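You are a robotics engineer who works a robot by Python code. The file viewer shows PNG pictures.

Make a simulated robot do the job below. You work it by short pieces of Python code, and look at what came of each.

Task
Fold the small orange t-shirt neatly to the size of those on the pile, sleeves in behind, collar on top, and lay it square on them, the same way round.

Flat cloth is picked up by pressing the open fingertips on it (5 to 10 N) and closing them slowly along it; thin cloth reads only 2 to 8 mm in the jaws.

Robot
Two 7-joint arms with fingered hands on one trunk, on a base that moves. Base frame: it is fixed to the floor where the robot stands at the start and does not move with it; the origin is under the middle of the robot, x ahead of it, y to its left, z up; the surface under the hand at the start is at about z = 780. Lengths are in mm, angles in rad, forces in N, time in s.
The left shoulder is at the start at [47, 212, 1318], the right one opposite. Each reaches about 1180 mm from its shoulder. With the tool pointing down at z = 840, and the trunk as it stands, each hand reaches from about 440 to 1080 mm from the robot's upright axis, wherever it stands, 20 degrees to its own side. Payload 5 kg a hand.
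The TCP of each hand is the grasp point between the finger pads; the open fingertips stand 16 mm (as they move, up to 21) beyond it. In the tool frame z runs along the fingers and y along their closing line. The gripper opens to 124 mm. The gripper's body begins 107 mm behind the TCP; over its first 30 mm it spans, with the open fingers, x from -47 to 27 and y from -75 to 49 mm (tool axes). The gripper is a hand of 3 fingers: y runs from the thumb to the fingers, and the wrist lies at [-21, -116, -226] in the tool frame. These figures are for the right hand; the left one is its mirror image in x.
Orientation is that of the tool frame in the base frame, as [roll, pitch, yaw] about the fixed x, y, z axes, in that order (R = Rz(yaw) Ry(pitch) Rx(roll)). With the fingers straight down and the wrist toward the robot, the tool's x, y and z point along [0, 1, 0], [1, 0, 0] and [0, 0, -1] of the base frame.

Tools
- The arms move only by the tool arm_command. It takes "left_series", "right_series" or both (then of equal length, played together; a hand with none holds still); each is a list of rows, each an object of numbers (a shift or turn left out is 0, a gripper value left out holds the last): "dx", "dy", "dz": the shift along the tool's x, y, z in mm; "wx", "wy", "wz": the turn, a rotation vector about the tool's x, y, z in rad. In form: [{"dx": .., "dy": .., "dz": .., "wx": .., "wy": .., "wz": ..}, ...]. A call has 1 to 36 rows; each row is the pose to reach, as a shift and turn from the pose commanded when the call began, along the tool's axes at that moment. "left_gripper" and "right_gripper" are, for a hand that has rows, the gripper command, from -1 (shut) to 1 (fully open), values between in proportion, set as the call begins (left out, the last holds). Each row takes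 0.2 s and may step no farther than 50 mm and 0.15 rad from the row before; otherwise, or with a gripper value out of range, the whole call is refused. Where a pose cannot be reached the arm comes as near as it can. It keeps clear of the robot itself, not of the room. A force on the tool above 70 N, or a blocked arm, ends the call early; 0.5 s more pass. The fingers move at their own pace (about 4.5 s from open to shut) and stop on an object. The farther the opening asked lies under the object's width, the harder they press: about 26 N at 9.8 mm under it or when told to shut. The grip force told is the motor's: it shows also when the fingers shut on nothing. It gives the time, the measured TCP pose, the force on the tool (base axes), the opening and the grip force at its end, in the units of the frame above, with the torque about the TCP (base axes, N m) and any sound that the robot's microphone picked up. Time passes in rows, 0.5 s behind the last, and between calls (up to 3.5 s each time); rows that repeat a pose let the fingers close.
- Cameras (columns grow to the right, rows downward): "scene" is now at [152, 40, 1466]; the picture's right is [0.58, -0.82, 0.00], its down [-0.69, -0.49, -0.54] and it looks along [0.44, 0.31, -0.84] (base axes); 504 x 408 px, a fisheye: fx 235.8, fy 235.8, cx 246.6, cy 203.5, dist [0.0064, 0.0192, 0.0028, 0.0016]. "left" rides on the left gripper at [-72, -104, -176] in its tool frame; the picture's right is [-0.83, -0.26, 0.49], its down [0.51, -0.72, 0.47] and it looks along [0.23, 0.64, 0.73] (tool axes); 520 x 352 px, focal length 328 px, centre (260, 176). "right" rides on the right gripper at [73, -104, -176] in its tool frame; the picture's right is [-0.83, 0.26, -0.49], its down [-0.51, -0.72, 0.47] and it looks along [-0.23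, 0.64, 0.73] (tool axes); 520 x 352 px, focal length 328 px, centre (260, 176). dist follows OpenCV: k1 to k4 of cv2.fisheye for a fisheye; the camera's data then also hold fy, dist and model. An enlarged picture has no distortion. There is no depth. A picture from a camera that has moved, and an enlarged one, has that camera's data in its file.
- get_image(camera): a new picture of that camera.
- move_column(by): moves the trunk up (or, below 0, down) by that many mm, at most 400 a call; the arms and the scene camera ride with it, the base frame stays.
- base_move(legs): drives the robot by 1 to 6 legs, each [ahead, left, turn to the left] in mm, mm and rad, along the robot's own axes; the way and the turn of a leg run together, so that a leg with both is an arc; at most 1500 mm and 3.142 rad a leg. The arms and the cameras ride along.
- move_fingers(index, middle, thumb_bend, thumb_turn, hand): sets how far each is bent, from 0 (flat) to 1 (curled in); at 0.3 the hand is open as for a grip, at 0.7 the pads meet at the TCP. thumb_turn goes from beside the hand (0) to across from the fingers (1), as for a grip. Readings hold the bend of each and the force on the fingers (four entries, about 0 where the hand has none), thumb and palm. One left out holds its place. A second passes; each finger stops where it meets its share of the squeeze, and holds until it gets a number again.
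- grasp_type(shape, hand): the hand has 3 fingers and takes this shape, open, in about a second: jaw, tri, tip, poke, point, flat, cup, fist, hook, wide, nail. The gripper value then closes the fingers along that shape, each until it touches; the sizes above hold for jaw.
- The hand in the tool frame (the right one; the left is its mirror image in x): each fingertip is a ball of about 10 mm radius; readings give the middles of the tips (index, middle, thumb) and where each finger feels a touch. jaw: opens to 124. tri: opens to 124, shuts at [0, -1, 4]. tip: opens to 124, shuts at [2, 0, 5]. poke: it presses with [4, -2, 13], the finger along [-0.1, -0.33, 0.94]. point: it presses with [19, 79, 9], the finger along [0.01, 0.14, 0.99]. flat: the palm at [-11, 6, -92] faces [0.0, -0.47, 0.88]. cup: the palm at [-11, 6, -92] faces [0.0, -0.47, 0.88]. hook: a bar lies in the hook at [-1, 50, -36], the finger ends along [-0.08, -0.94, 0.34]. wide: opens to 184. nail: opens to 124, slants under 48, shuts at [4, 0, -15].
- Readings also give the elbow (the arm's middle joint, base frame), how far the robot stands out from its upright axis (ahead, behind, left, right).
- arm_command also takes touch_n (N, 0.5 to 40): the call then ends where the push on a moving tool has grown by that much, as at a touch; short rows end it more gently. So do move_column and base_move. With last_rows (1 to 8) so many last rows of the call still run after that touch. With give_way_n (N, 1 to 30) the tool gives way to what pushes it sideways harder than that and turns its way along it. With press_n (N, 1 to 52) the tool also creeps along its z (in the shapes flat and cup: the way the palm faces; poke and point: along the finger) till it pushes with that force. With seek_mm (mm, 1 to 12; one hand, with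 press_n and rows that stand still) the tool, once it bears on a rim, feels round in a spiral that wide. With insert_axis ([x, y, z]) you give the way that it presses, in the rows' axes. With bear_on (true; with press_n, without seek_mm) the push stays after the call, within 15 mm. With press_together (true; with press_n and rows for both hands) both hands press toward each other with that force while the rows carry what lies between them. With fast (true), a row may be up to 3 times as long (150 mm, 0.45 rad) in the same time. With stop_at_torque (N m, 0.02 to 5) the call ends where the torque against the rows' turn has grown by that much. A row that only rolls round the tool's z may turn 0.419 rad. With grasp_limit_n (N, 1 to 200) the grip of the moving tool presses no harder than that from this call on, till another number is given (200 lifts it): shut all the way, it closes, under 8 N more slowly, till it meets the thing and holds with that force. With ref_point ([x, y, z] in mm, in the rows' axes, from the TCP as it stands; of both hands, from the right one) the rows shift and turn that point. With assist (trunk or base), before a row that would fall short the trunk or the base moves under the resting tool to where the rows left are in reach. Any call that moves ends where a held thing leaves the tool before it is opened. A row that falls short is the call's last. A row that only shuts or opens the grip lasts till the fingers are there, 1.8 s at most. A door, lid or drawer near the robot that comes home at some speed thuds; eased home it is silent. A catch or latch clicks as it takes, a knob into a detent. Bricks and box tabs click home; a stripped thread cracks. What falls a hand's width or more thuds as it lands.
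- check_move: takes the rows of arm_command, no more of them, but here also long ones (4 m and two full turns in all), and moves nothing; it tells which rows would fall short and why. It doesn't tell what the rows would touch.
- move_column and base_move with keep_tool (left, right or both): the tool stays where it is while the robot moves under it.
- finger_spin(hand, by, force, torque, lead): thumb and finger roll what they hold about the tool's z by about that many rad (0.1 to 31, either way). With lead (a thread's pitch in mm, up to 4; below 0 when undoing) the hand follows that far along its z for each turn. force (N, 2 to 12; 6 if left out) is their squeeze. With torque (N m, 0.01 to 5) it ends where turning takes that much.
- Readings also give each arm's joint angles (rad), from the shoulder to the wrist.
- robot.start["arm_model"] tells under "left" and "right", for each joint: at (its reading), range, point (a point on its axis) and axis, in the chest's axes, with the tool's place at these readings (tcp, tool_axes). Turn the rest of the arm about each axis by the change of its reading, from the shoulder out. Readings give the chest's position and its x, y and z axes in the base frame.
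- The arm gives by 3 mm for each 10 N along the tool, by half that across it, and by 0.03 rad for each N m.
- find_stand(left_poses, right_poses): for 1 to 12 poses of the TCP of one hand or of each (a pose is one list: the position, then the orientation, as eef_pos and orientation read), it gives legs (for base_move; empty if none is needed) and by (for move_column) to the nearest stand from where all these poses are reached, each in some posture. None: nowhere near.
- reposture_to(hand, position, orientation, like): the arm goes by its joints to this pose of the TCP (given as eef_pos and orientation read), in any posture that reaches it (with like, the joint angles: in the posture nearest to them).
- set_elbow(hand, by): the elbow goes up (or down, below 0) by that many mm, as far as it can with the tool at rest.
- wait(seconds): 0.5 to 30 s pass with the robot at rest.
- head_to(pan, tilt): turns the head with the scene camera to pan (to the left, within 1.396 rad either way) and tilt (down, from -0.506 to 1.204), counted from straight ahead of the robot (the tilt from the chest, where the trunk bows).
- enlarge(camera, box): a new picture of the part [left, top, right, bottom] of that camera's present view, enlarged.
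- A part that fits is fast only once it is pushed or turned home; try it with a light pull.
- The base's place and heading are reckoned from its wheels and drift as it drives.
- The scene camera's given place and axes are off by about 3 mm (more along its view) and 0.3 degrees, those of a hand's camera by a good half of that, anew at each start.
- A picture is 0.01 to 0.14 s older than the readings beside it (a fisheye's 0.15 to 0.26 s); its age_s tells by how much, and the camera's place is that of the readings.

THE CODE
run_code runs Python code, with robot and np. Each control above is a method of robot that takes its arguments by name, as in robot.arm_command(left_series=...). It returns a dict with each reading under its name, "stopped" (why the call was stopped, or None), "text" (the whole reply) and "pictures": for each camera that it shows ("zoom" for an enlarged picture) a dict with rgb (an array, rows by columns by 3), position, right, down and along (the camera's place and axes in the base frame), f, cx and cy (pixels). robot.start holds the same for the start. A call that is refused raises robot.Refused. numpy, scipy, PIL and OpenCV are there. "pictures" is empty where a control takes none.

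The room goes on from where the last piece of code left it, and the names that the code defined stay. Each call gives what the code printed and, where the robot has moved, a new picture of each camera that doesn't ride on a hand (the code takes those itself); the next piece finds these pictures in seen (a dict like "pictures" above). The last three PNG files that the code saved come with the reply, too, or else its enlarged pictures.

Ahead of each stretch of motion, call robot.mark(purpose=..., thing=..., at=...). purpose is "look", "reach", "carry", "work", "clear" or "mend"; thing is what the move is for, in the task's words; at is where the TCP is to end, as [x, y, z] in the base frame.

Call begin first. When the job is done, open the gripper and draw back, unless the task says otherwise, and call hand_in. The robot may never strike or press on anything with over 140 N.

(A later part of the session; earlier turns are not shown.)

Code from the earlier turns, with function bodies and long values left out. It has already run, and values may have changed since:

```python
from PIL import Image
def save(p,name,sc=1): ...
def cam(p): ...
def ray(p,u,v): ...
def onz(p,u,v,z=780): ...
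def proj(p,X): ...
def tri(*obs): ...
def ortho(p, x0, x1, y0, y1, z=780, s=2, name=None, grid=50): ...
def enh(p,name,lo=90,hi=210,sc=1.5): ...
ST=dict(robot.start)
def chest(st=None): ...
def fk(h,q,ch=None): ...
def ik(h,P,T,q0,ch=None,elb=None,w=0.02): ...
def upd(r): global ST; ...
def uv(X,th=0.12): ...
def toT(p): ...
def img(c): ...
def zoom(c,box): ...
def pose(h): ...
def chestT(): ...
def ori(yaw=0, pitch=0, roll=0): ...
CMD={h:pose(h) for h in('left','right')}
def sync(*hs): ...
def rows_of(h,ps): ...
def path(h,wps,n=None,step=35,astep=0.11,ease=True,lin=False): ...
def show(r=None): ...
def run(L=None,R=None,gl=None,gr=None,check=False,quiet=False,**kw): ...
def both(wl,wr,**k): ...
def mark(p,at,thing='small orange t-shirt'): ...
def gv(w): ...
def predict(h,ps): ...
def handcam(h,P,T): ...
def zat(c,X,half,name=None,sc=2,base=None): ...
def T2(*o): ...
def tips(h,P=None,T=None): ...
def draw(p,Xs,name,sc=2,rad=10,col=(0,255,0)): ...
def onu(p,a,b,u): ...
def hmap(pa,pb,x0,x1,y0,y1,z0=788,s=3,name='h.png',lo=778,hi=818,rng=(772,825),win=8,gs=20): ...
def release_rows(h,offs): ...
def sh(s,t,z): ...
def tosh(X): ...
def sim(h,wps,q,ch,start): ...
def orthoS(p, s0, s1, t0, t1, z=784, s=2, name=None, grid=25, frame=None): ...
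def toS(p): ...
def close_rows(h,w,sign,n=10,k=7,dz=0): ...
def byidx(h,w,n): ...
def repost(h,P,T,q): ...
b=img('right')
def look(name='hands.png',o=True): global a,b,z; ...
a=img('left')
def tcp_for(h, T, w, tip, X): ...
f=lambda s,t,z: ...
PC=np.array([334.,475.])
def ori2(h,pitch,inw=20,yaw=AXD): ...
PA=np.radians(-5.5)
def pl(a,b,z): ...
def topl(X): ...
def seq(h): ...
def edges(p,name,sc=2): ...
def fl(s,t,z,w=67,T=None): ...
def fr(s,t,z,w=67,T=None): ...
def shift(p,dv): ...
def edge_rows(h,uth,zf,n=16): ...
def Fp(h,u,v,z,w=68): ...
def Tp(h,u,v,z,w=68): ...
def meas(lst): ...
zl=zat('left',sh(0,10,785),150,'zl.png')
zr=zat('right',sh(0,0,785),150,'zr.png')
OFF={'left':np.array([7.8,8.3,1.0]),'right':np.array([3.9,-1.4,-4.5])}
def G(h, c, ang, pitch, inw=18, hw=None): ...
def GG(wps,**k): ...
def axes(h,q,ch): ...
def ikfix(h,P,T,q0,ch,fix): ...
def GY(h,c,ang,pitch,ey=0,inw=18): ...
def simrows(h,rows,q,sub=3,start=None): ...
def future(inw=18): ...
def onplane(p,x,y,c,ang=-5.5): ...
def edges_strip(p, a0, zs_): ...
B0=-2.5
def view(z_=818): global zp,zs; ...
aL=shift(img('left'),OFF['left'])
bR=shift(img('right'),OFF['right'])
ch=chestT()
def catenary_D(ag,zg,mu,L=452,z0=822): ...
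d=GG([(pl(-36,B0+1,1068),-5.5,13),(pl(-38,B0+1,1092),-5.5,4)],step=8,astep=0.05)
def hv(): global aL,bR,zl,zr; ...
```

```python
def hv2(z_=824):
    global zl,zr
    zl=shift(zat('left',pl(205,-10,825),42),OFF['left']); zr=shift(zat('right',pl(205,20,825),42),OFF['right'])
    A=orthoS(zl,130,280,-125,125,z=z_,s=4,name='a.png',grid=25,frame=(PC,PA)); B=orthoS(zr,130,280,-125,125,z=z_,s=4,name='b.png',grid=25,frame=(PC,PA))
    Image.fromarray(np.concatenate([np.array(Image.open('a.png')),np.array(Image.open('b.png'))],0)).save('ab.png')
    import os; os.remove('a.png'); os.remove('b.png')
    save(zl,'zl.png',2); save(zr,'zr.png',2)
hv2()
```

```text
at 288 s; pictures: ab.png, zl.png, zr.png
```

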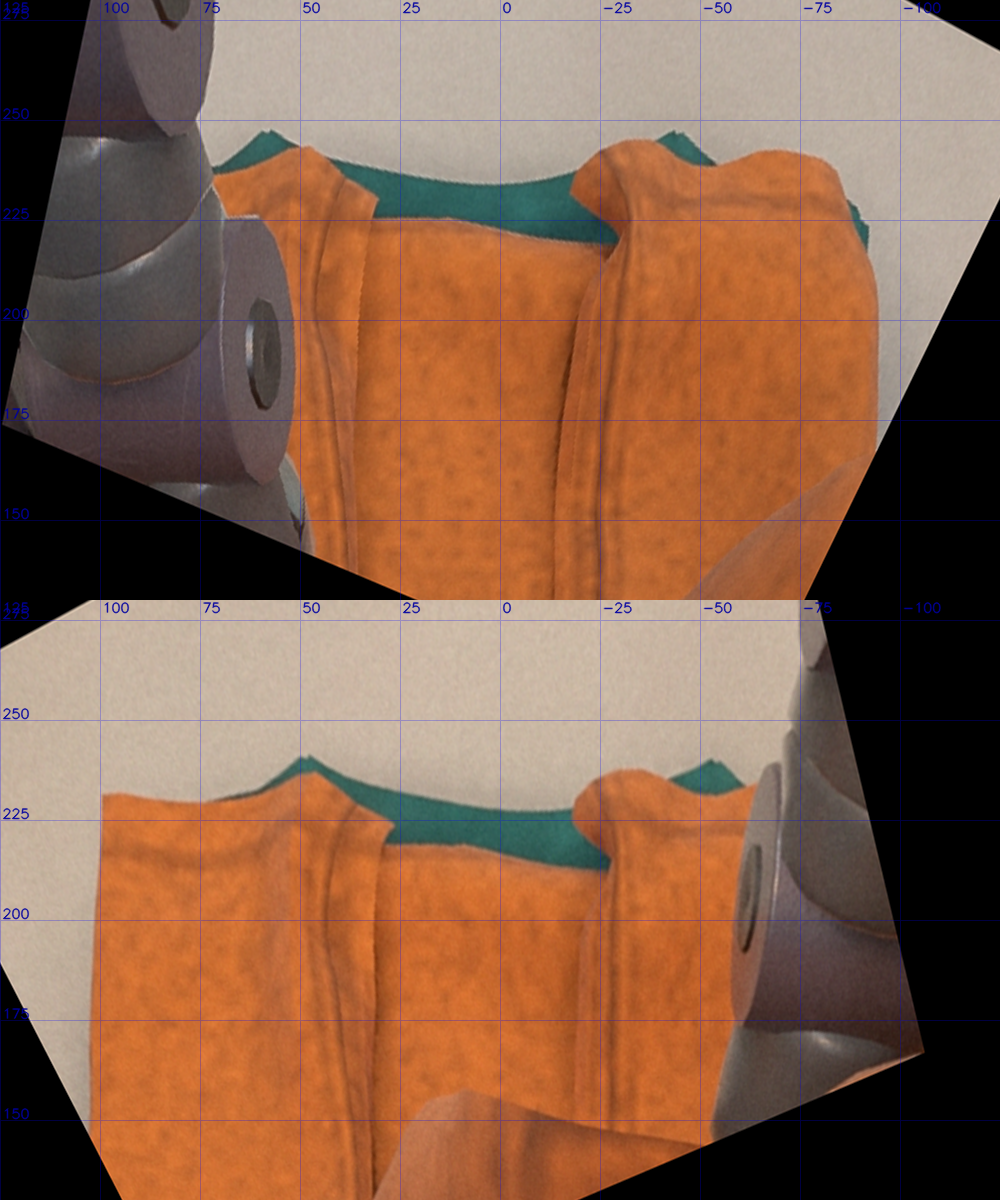

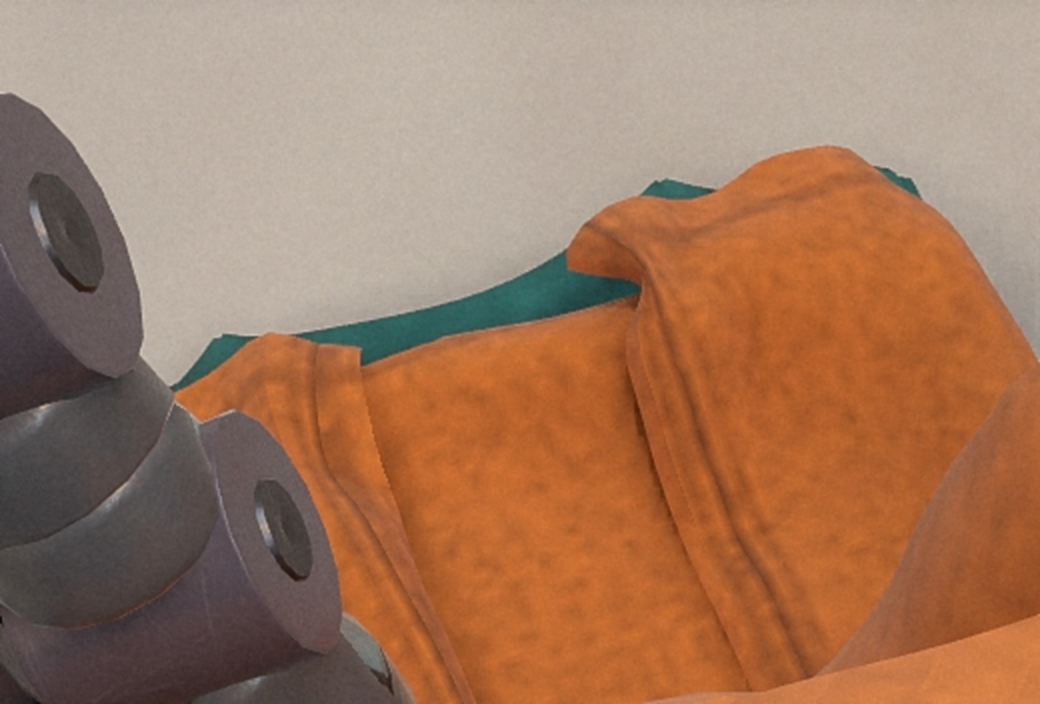

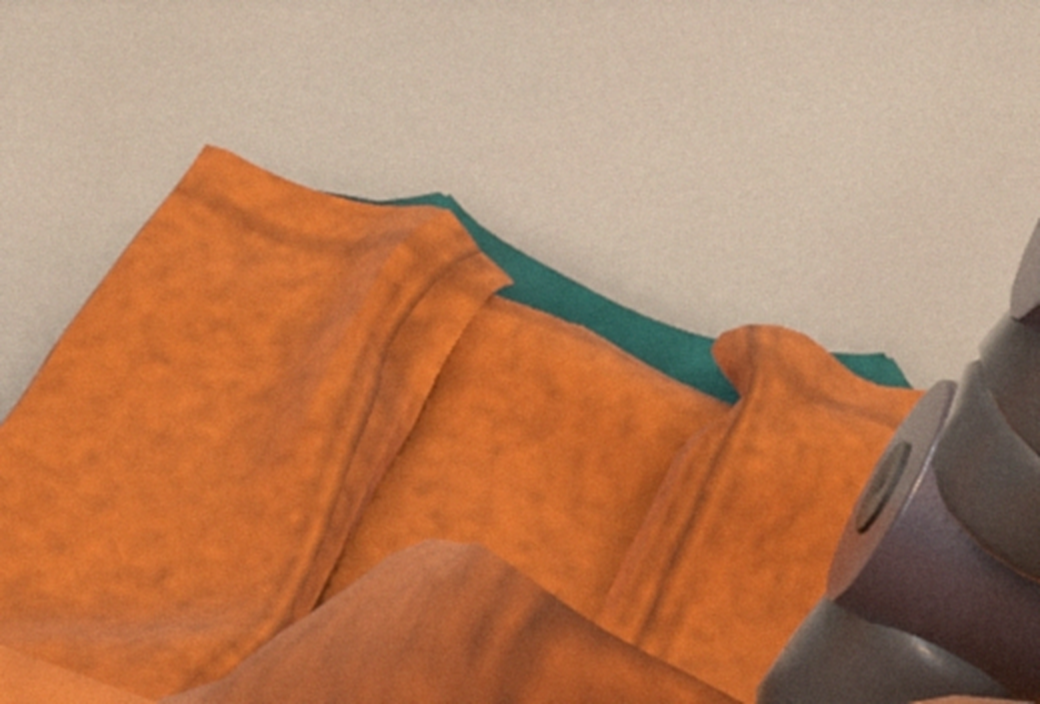

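```python
d=GG([(pl(-39,B0+1,1102),-5.5,4)],step=5,astep=0.05)
r=run(**d)
hv2()
```

```text
t 288.9 stopped None | ["left joints allow a turn about the tool's z of: [4.189, -1.745]", "right joints allow a turn about the tool's z of: [0.175, -4.538]", 'stops so far: 1']
left P [ 294.   543.7 1100.8] cmd [ 294.5  543.9 1101. ] aerr 0.002 w 0.0 gf 25.7 F [0.3 0.1 0.1] elb [ -5.9 875.8 967.1] q [0.831, 0.518, -0.288, 2.363, 0.698, -1.759, 0.805]
right P [ 284.4  404.2 1106.4] cmd [ 283.9  403.7 1106.5] aerr 0.004 w 0.0 gf 26.2 F [ 0.2  0.6 -0.4] elb [ 16.4 128.8 932. ] q [0.866, 0.229, -0.429, 2.381, 0.314, -1.981, 0.869]
at 289 s; pictures: scene, ab.png, zl.png, zr.png
```

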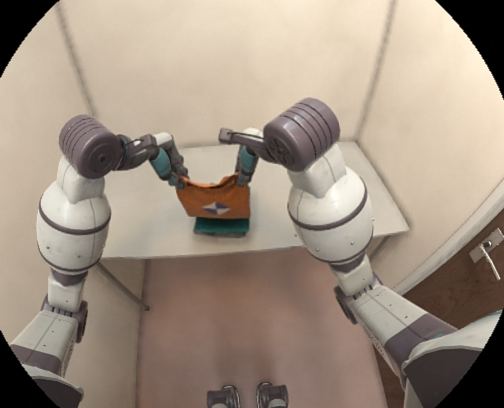

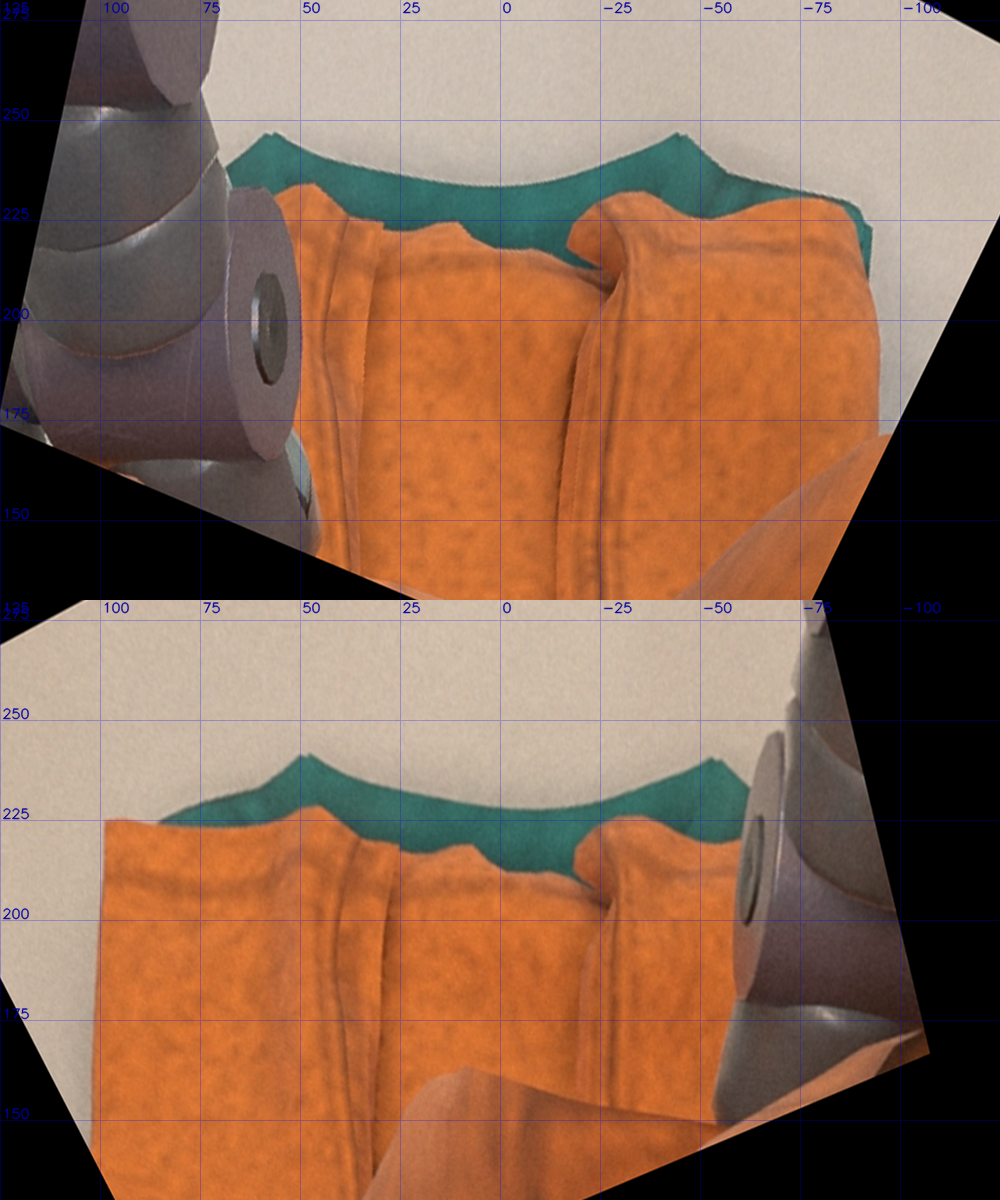

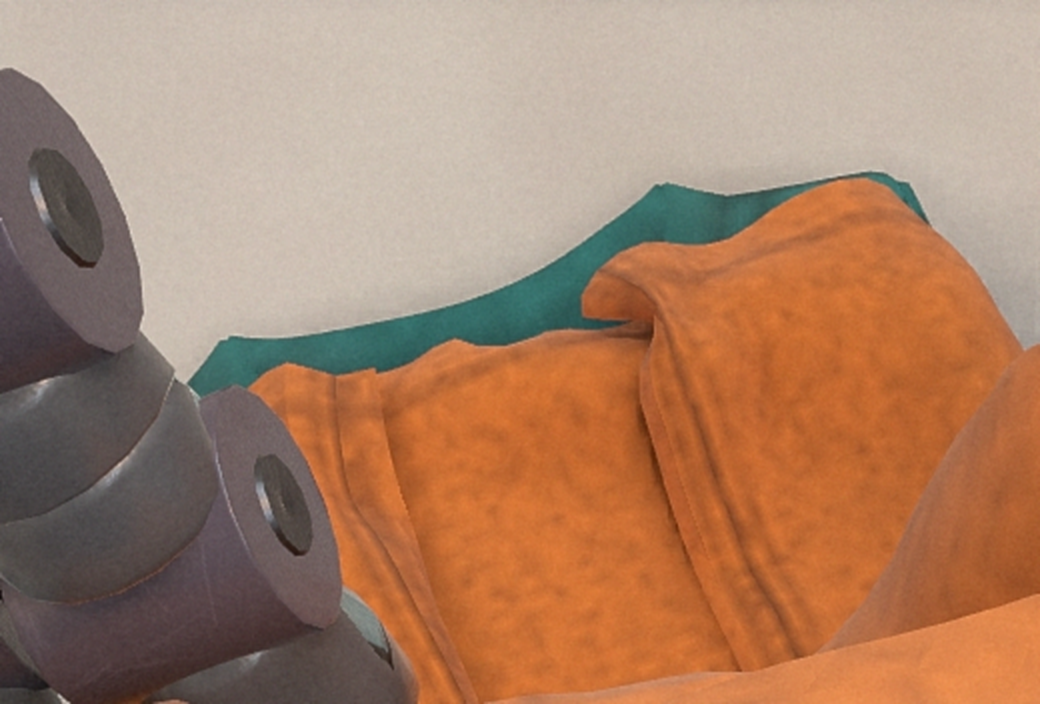

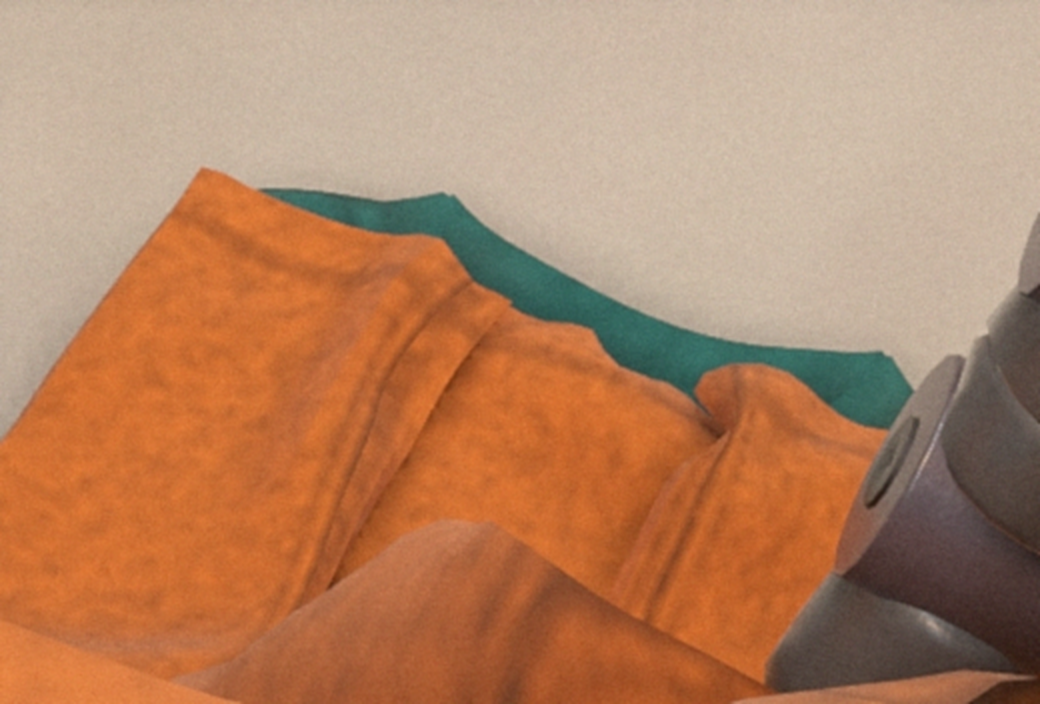

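```python
d=GG([(pl(-34,B0+1,1070),-5.5,5),(pl(-26,B0+1,1040),-5.5,5)],step=9,astep=0.05); print(len(d['L']))
mark('work',G('right',pl(-26,B0,1040),-5.5,5)[0])
r=run(**d)
zp=zat('scene',np.array([420,465,850]),52,'zp.png')
orthoS(zp,-60,320,-150,150,z=826,s=3,name='pile.png',grid=25,frame=(PC,PA))
look(o=False)
```

```text
9
t 291.2 stopped None | ["left joints allow a turn about the tool's z of: [4.014, -1.745]", "right joints allow a turn about the tool's z of: [0.349, -4.363]", 'stops so far: 1']
left P [ 306.9  542.3 1038.5] cmd [ 307.4  542.7 1039. ] aerr 0.003 w 0.0 gf 26.1 F [0.2 0.1 0.3] elb [-51.4 881.3 942.9] q [0.707, 0.531, -0.312, 2.321, 0.611, -1.6, 0.745]
right P [ 296.9  403.  1044.4] cmd [ 296.9  402.4 1044.5] aerr 0.005 w 0.0 gf 25.4 F [ 0.2  0.5 -0.1] elb [-35.5 108.9 907.1] q [0.744, 0.276, -0.456, 2.342, 0.253, -1.801, 0.846]
at 292 s; pictures: scene, zp.png, pile.png, hands.png
```

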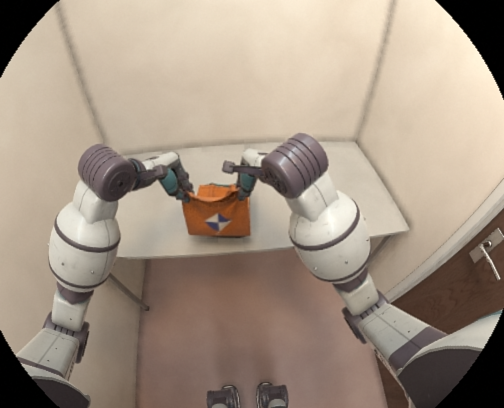

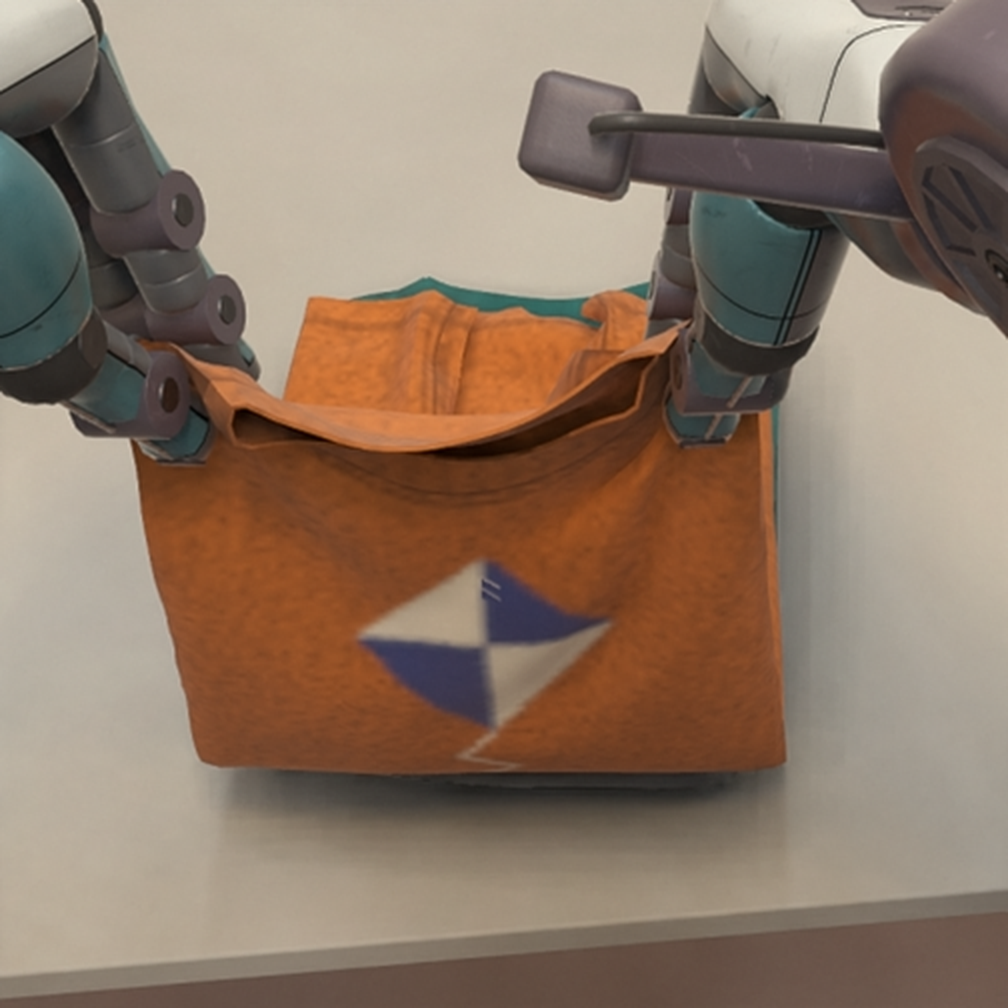

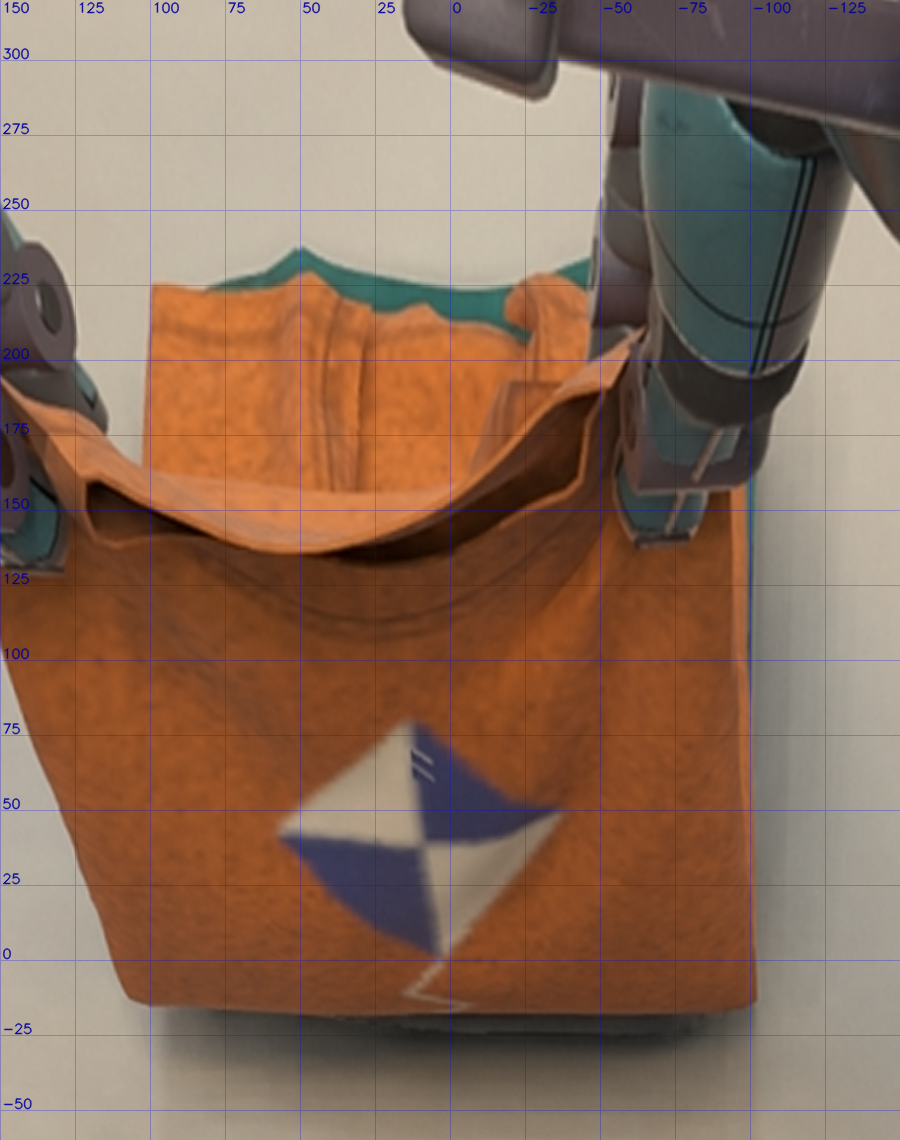

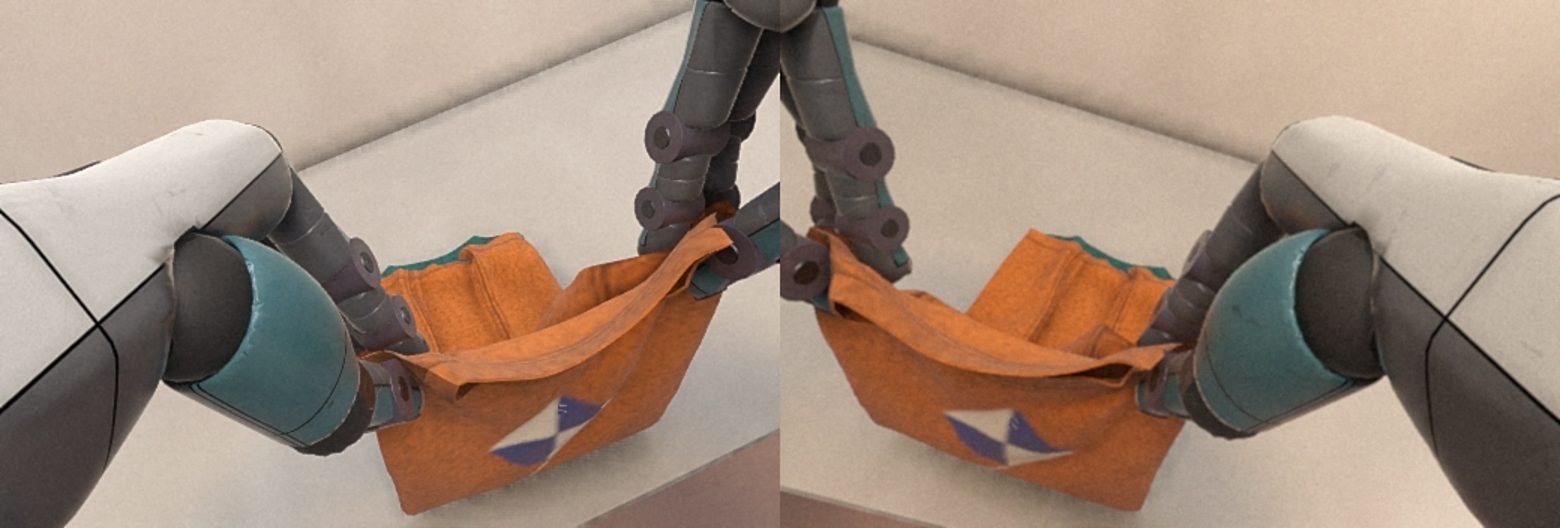

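```python
B1=-1.5
d=GG([(pl(15,B1,1030),-5.5,2),(pl(60,B1,1004),-5.5,-2),(pl(118,B1,953),-5.5,-10),(pl(163,B1,903),-5.5,-18)],step=14,astep=0.06); print(len(d['L']))
predict('left',d['L']); predict('right',d['R'])
mark('work',G('right',pl(203,B1,856),-5.5,-25)[0])
r=run(**d)
zp=zat('scene',np.array([440,465,850]),52,'zp.png')
orthoS(zp,-60,320,-150,150,z=832,s=3,name='pile.png',grid=25,frame=(PC,PA))
look(o=False)
```

```text
19
left 0 [ 316.8  541.7 1037.6] [0.73, 0.52, -0.32, 2.29, 0.61, -1.6, 0.74] 0.0 elb [-43.9 877.3 944.9]
left 4 [ 360.8  537.5 1023.5] [0.8, 0.49, -0.35, 2.15, 0.63, -1.6, 0.71] 0.0 elb [-13.9 860.9 952.5]
left 8 [407.2 533.  992.3] [0.86, 0.45, -0.39, 1.97, 0.65, -1.58, 0.66] 0.0 elb [ 12.7 841.3 959.6]
left 12 [449.  529.  953.7] [0.93, 0.4, -0.42, 1.77, 0.67, -1.57, 0.61] 0.0 elb [ 39.7 819.1 968.8]
left 16 [482.9 525.8 917.3] [0.99, 0.35, -0.45, 1.58, 0.69, -1.57, 0.56] 0.0 elb [ 65.8 796.3 980.9]
left 18 [495.5 524.5 902. ] [1.02, 0.33, -0.46, 1.49, 0.7, -1.56, 0.54] 0.0 elb [ 76.4 786.4 986.7]
right 0 [ 306.3  401.5 1043.1] [0.75, 0.27, -0.45, 2.32, 0.27, -1.79, 0.84] 0.0 elb [-31.2 109.5 908.7]
right 4 [ 350.3  397.3 1029. ] [0.8, 0.26, -0.42, 2.18, 0.32, -1.76, 0.81] 0.0 elb [-10.9 115.5 918.5]
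right 8 [396.6 392.8 997.8] [0.84, 0.24, -0.4, 2.01, 0.37, -1.72, 0.77] 0.0 elb [  6.5 123.  927.4]
right 12 [438.5 388.8 959.2] [0.89, 0.22, -0.39, 1.82, 0.41, -1.68, 0.73] 0.0 elb [ 25.8 133.4 938. ]
right 16 [472.3 385.5 922.8] [0.94, 0.19, -0.39, 1.63, 0.45, -1.66, 0.69] 0.0 elb [ 46.8 145.4 951.3]
right 18 [485.  384.3 907.5] [0.96, 0.18, -0.39, 1.55, 0.47, -1.64, 0.67] 0.0 elb [ 55.7 150.6 957.5]
t 296.1 stopped None | ["left joints allow a turn about the tool's z of: [2.094, -2.269]", "right joints allow a turn about the tool's z of: [2.269, -2.443]", 'stops so far: 1']
left P [494.7 524.6 902.7] cmd [494.7 524.6 902.7] aerr 0.0 w 0.0 gf 26.0 F [0.1 0.1 0.5] elb [ 75.  787.5 986. ] q [1.018, 0.335, -0.461, 1.496, 0.7, -1.559, 0.534]
right P [484.6 384.9 907.3] cmd [485.  384.3 907.5] aerr 0.006 w 0.0 gf 26.4 F [-0.3  0.3 -0.1] elb [ 59.  133.  965.1] q [0.981, 0.22, -0.442, 1.553, 0.517, -1.618, 0.721]
at 296 s; pictures: scene, zp.png, pile.png, hands.png
```

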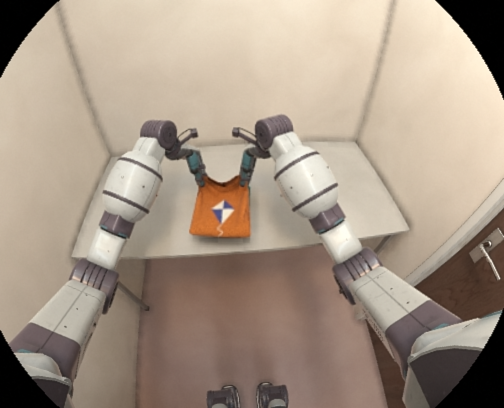

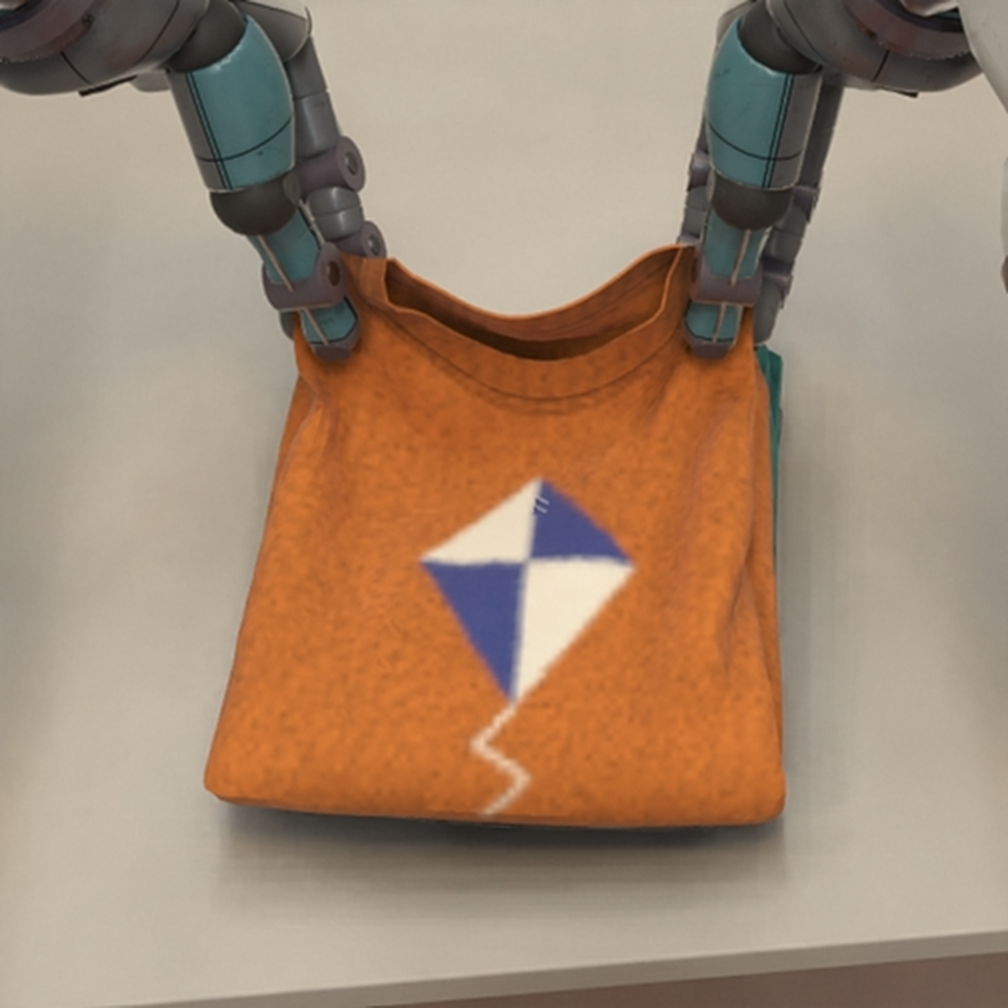

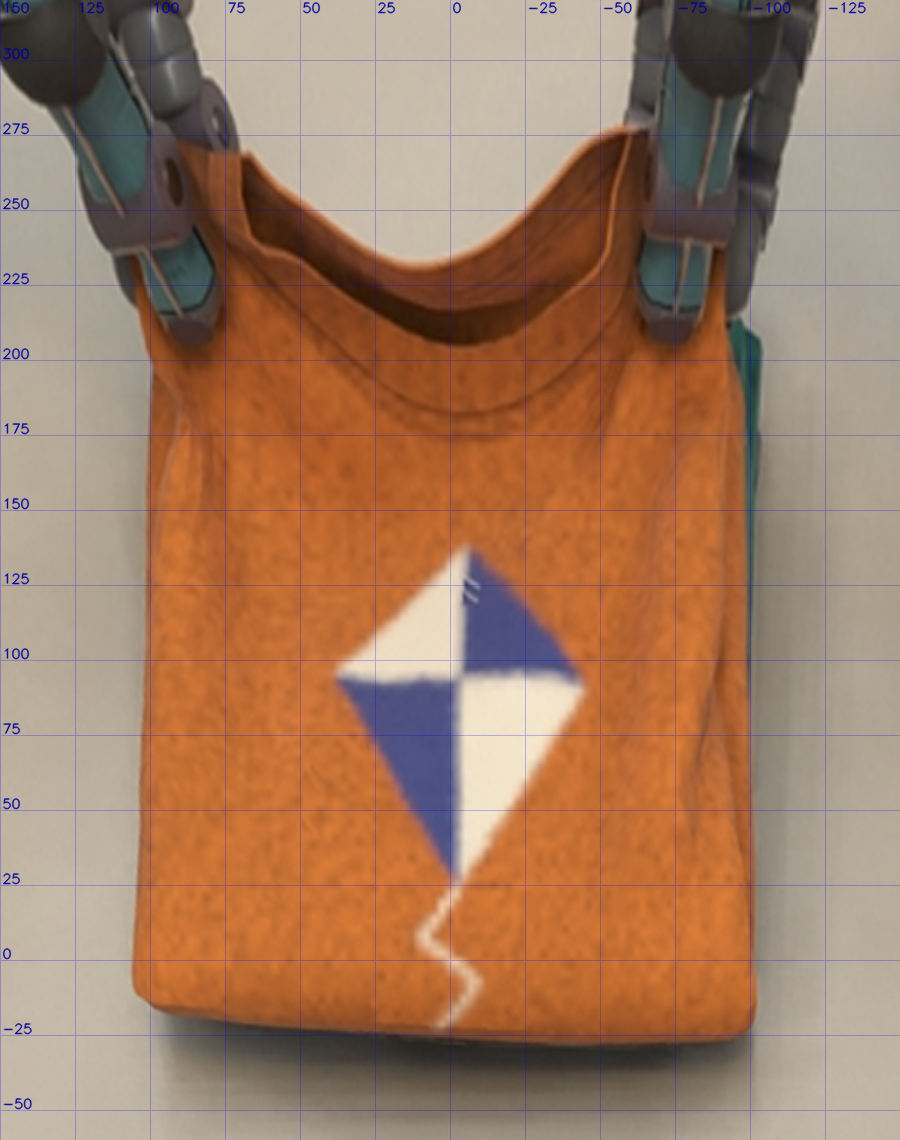

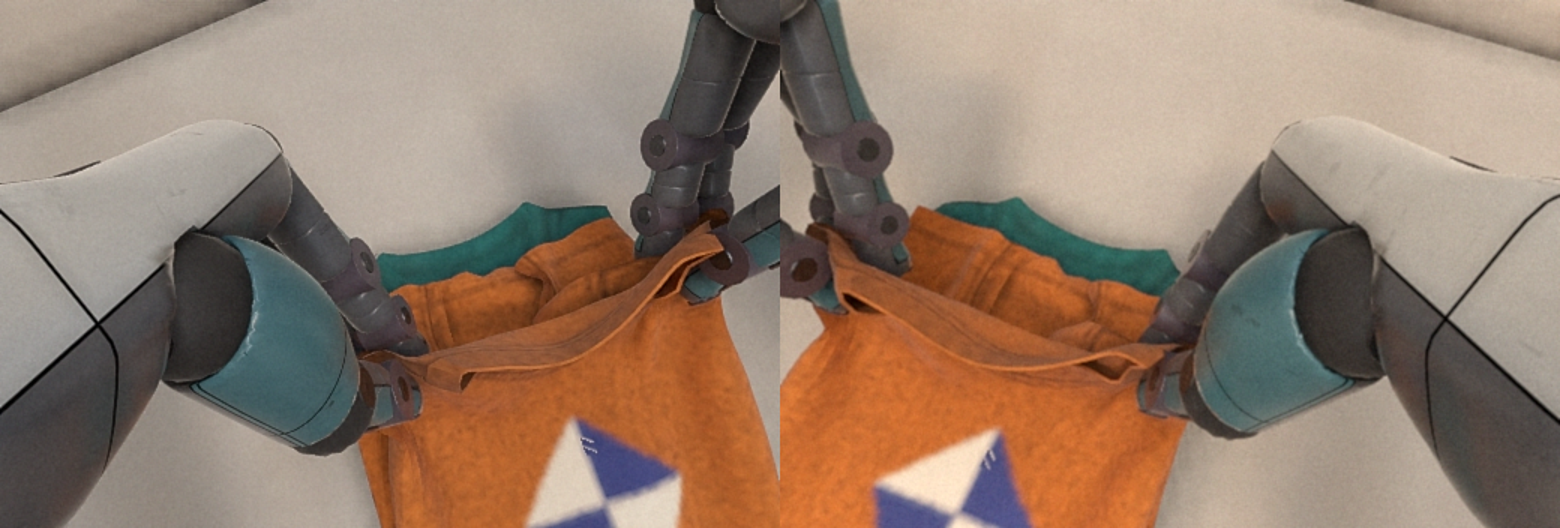

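```python
d=GG([(pl(185,B1-0.5,885),-5.5,-23),(pl(202,B1-1,866),-5.5,-28)],step=7,astep=0.04); print(len(d['L']))
r=run(**d)
def fin(z_=838):
    global zp,aL,bR
    zp=zat('scene',np.array([450,465,850]),52,'zp.png')
    orthoS(zp,-60,320,-150,150,z=z_,s=3,name='pile.png',grid=25,frame=(PC,PA))
    look(o=False); aL=shift(a,OFF['left']); bR=shift(b,OFF['right'])
fin()
```

```text
9
t 298.8 stopped None | ["left joints allow a turn about the tool's z of: [1.222, -1.571]", "right joints allow a turn about the tool's z of: [1.571, -1.571]", 'stops so far: 1']
left P [534.3 520.3 863.9] cmd [534.3 520.3 863.9] aerr 0.0 w 0.0 gf 26.0 F [ 0.2 -0.1  0.4] elb [ 124.5  744.6 1024. ] q [1.154, 0.244, -0.496, 1.143, 0.73, -1.583, 0.457]
right P [523.5 380.3 869.9] cmd [523.7 379.6 870.5] aerr 0.003 w 0.0 gf 25.7 F [-0.2  0.9  0.2] elb [ 106.   137.7 1010.1] q [1.122, 0.215, -0.527, 1.237, 0.667, -1.581, 0.691]
at 299 s; pictures: scene, zp.png, pile.png, hands.png
```

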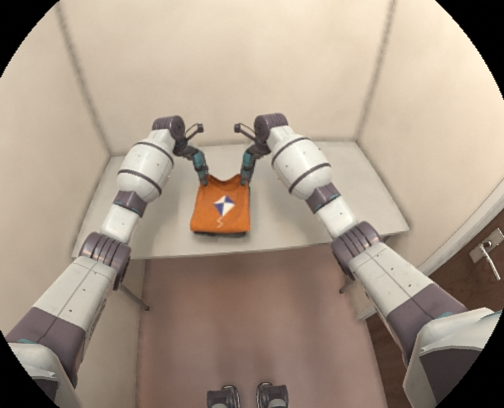

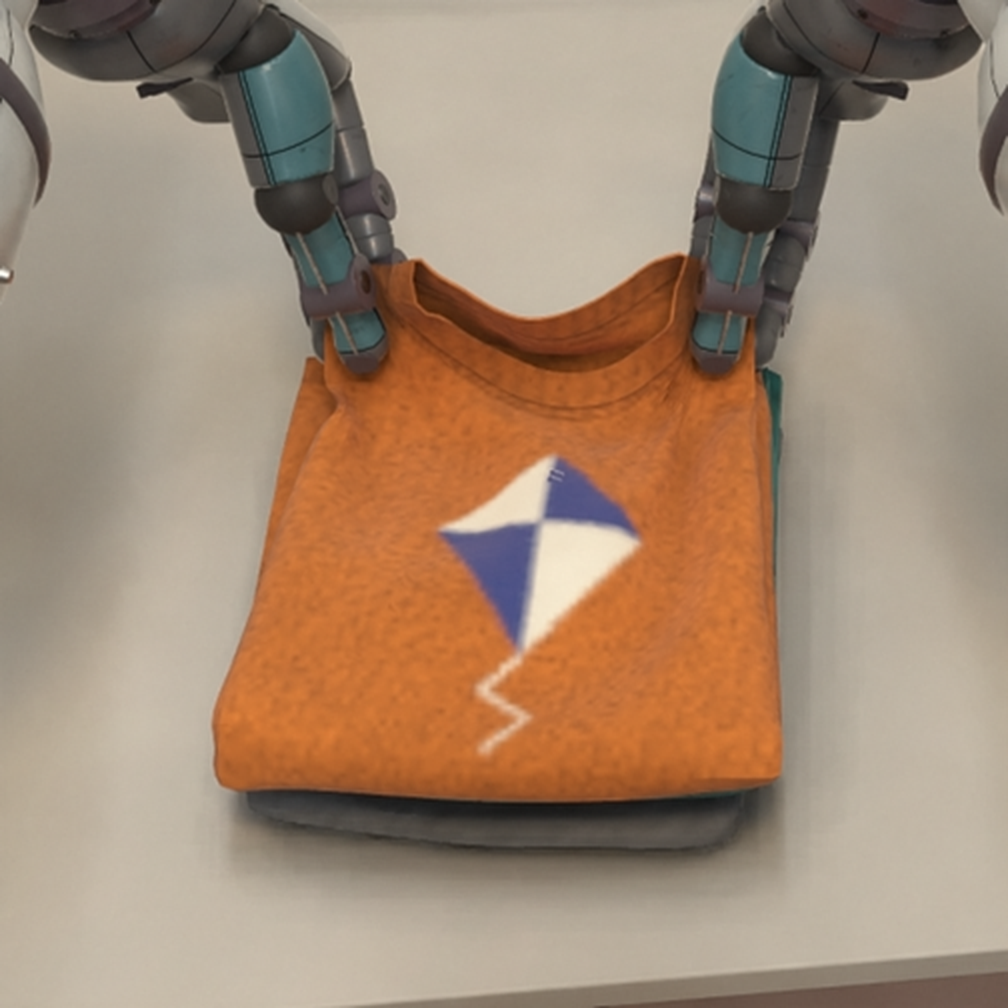

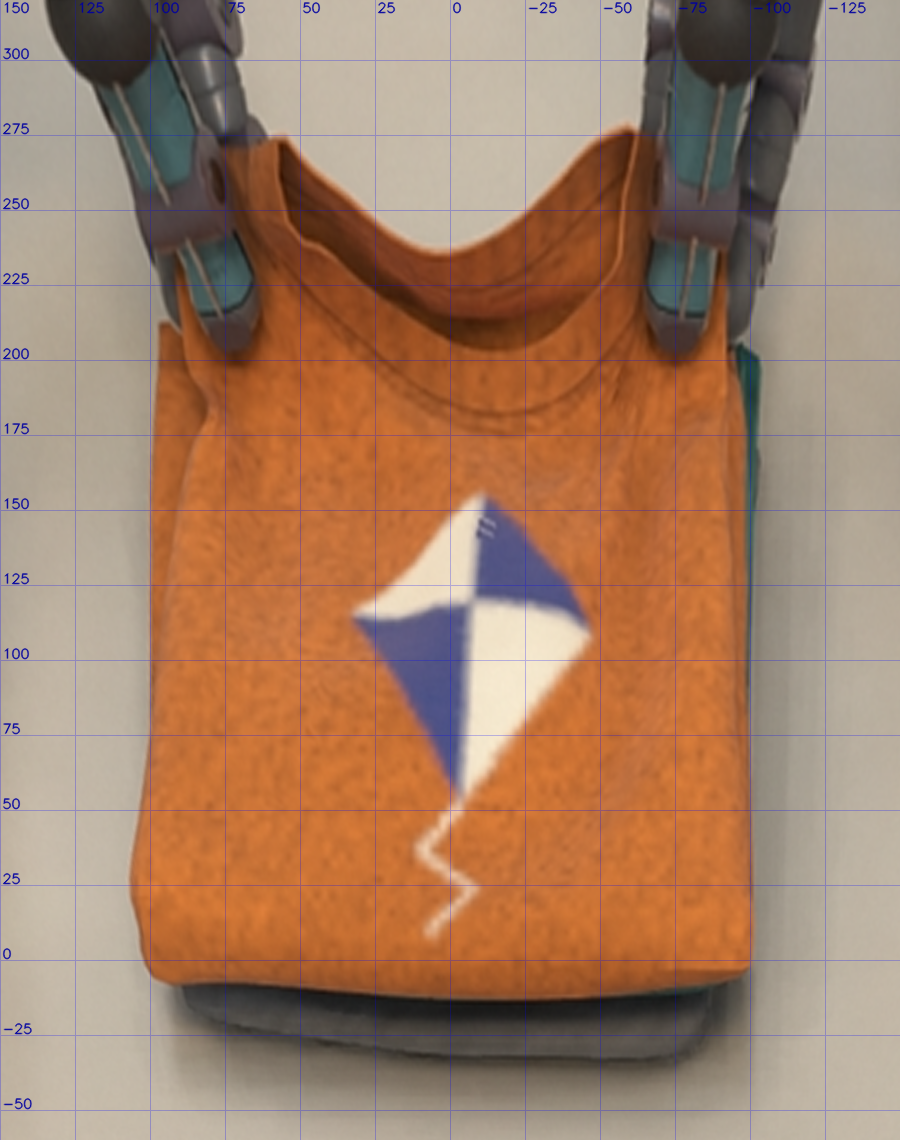

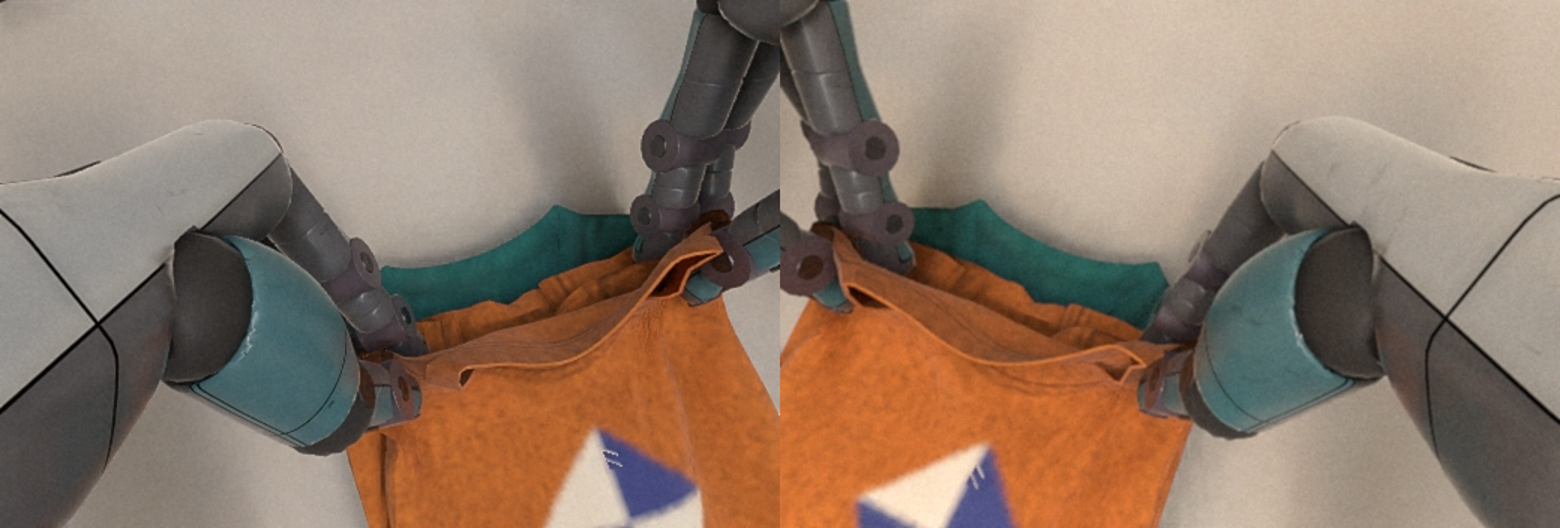

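```python
d=GG([(pl(206,1.5,859),-5.5,-30)],step=4,astep=0.04)
r=run(**d,quiet=True)
def thumb_rows(h,offs,ws):
    P,T=CMD[h]; th=P+T@np.array([0,-10.5,4]); ea=pl(1,0,0)-pl(0,0,0); eb=pl(0,1,0)-pl(0,0,0)
    return [(th+o[0]*ea+o[1]*eb+np.array([0,0,o[2]])-T@np.array([0,-(w/2+10.5),4]),T) for o,w in zip(offs,ws)]
ws=[3,8,13,19,24,30,35,38]
offs=[(0,0,0),(0,0,2),(0,0,4),(1,0,6),(2,0,8),(3,0,9),(4,0,10),(5,0,10)]
L=thumb_rows('left',offs,ws); R=thumb_rows('right',offs,ws)
for h,S in(('left',L),('right',R)):
    print([topl(P+T@np.array([0,w/2+10,5])+OFF[h]).round() for (P,T),w in zip(S,ws)])
mark('clear',R[-1][0])
r=run(L=L,R=R,gl=gv(38),gr=gv(38))
print([topl(x+OFF['left']).round() for x in tips('left')],[topl(x+OFF['right']).round() for x in tips('right')])
fin()
```

```text
[array([215.,  75., 848.]), array([219.,  75., 848.]), array([224.,  75., 847.]), array([230.,  75., 846.]), array([235.,  75., 846.]), array([241.,  75., 844.]), array([247.,  75., 842.]), array([250.,  75., 841.])]
[array([215., -72., 848.]), array([219., -72., 848.]), array([224., -72., 847.]), array([230., -72., 846.]), array([235., -72., 846.]), array([241., -72., 844.]), array([247., -72., 842.]), array([250., -72., 841.])]
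t 302.0 stopped None | ["left joints allow a turn about the tool's z of: [1.047, -1.222]", "right joints allow a turn about the tool's z of: [1.222, -1.396]", 'stops so far: 1']
left P [560.1 520.5 858.7] cmd [560.  521.3 858.5] aerr 0.001 w 39.3 gf 0.0 F [-0.2 -0.1  0.6] elb [ 147.4  724.7 1049. ] q [1.225, 0.206, -0.503, 0.981, 0.73, -1.555, 0.403]
right P [549.5 381.7 863.4] cmd [549.4 381.1 864. ] aerr 0.004 w 38.7 gf 0.0 F [-0.1  0.7 -0.1] elb [ 128.2  155.9 1031.9] q [1.187, 0.175, -0.527, 1.08, 0.675, -1.555, 0.641]
[array([251.,  67., 844.]), array([248.,  89., 838.]), array([201.,  75., 872.])] [array([252., -63., 843.]), array([247., -87., 836.]), array([199., -73., 870.])]
at 302 s; pictures: scene, zp.png, pile.png, hands.png
```

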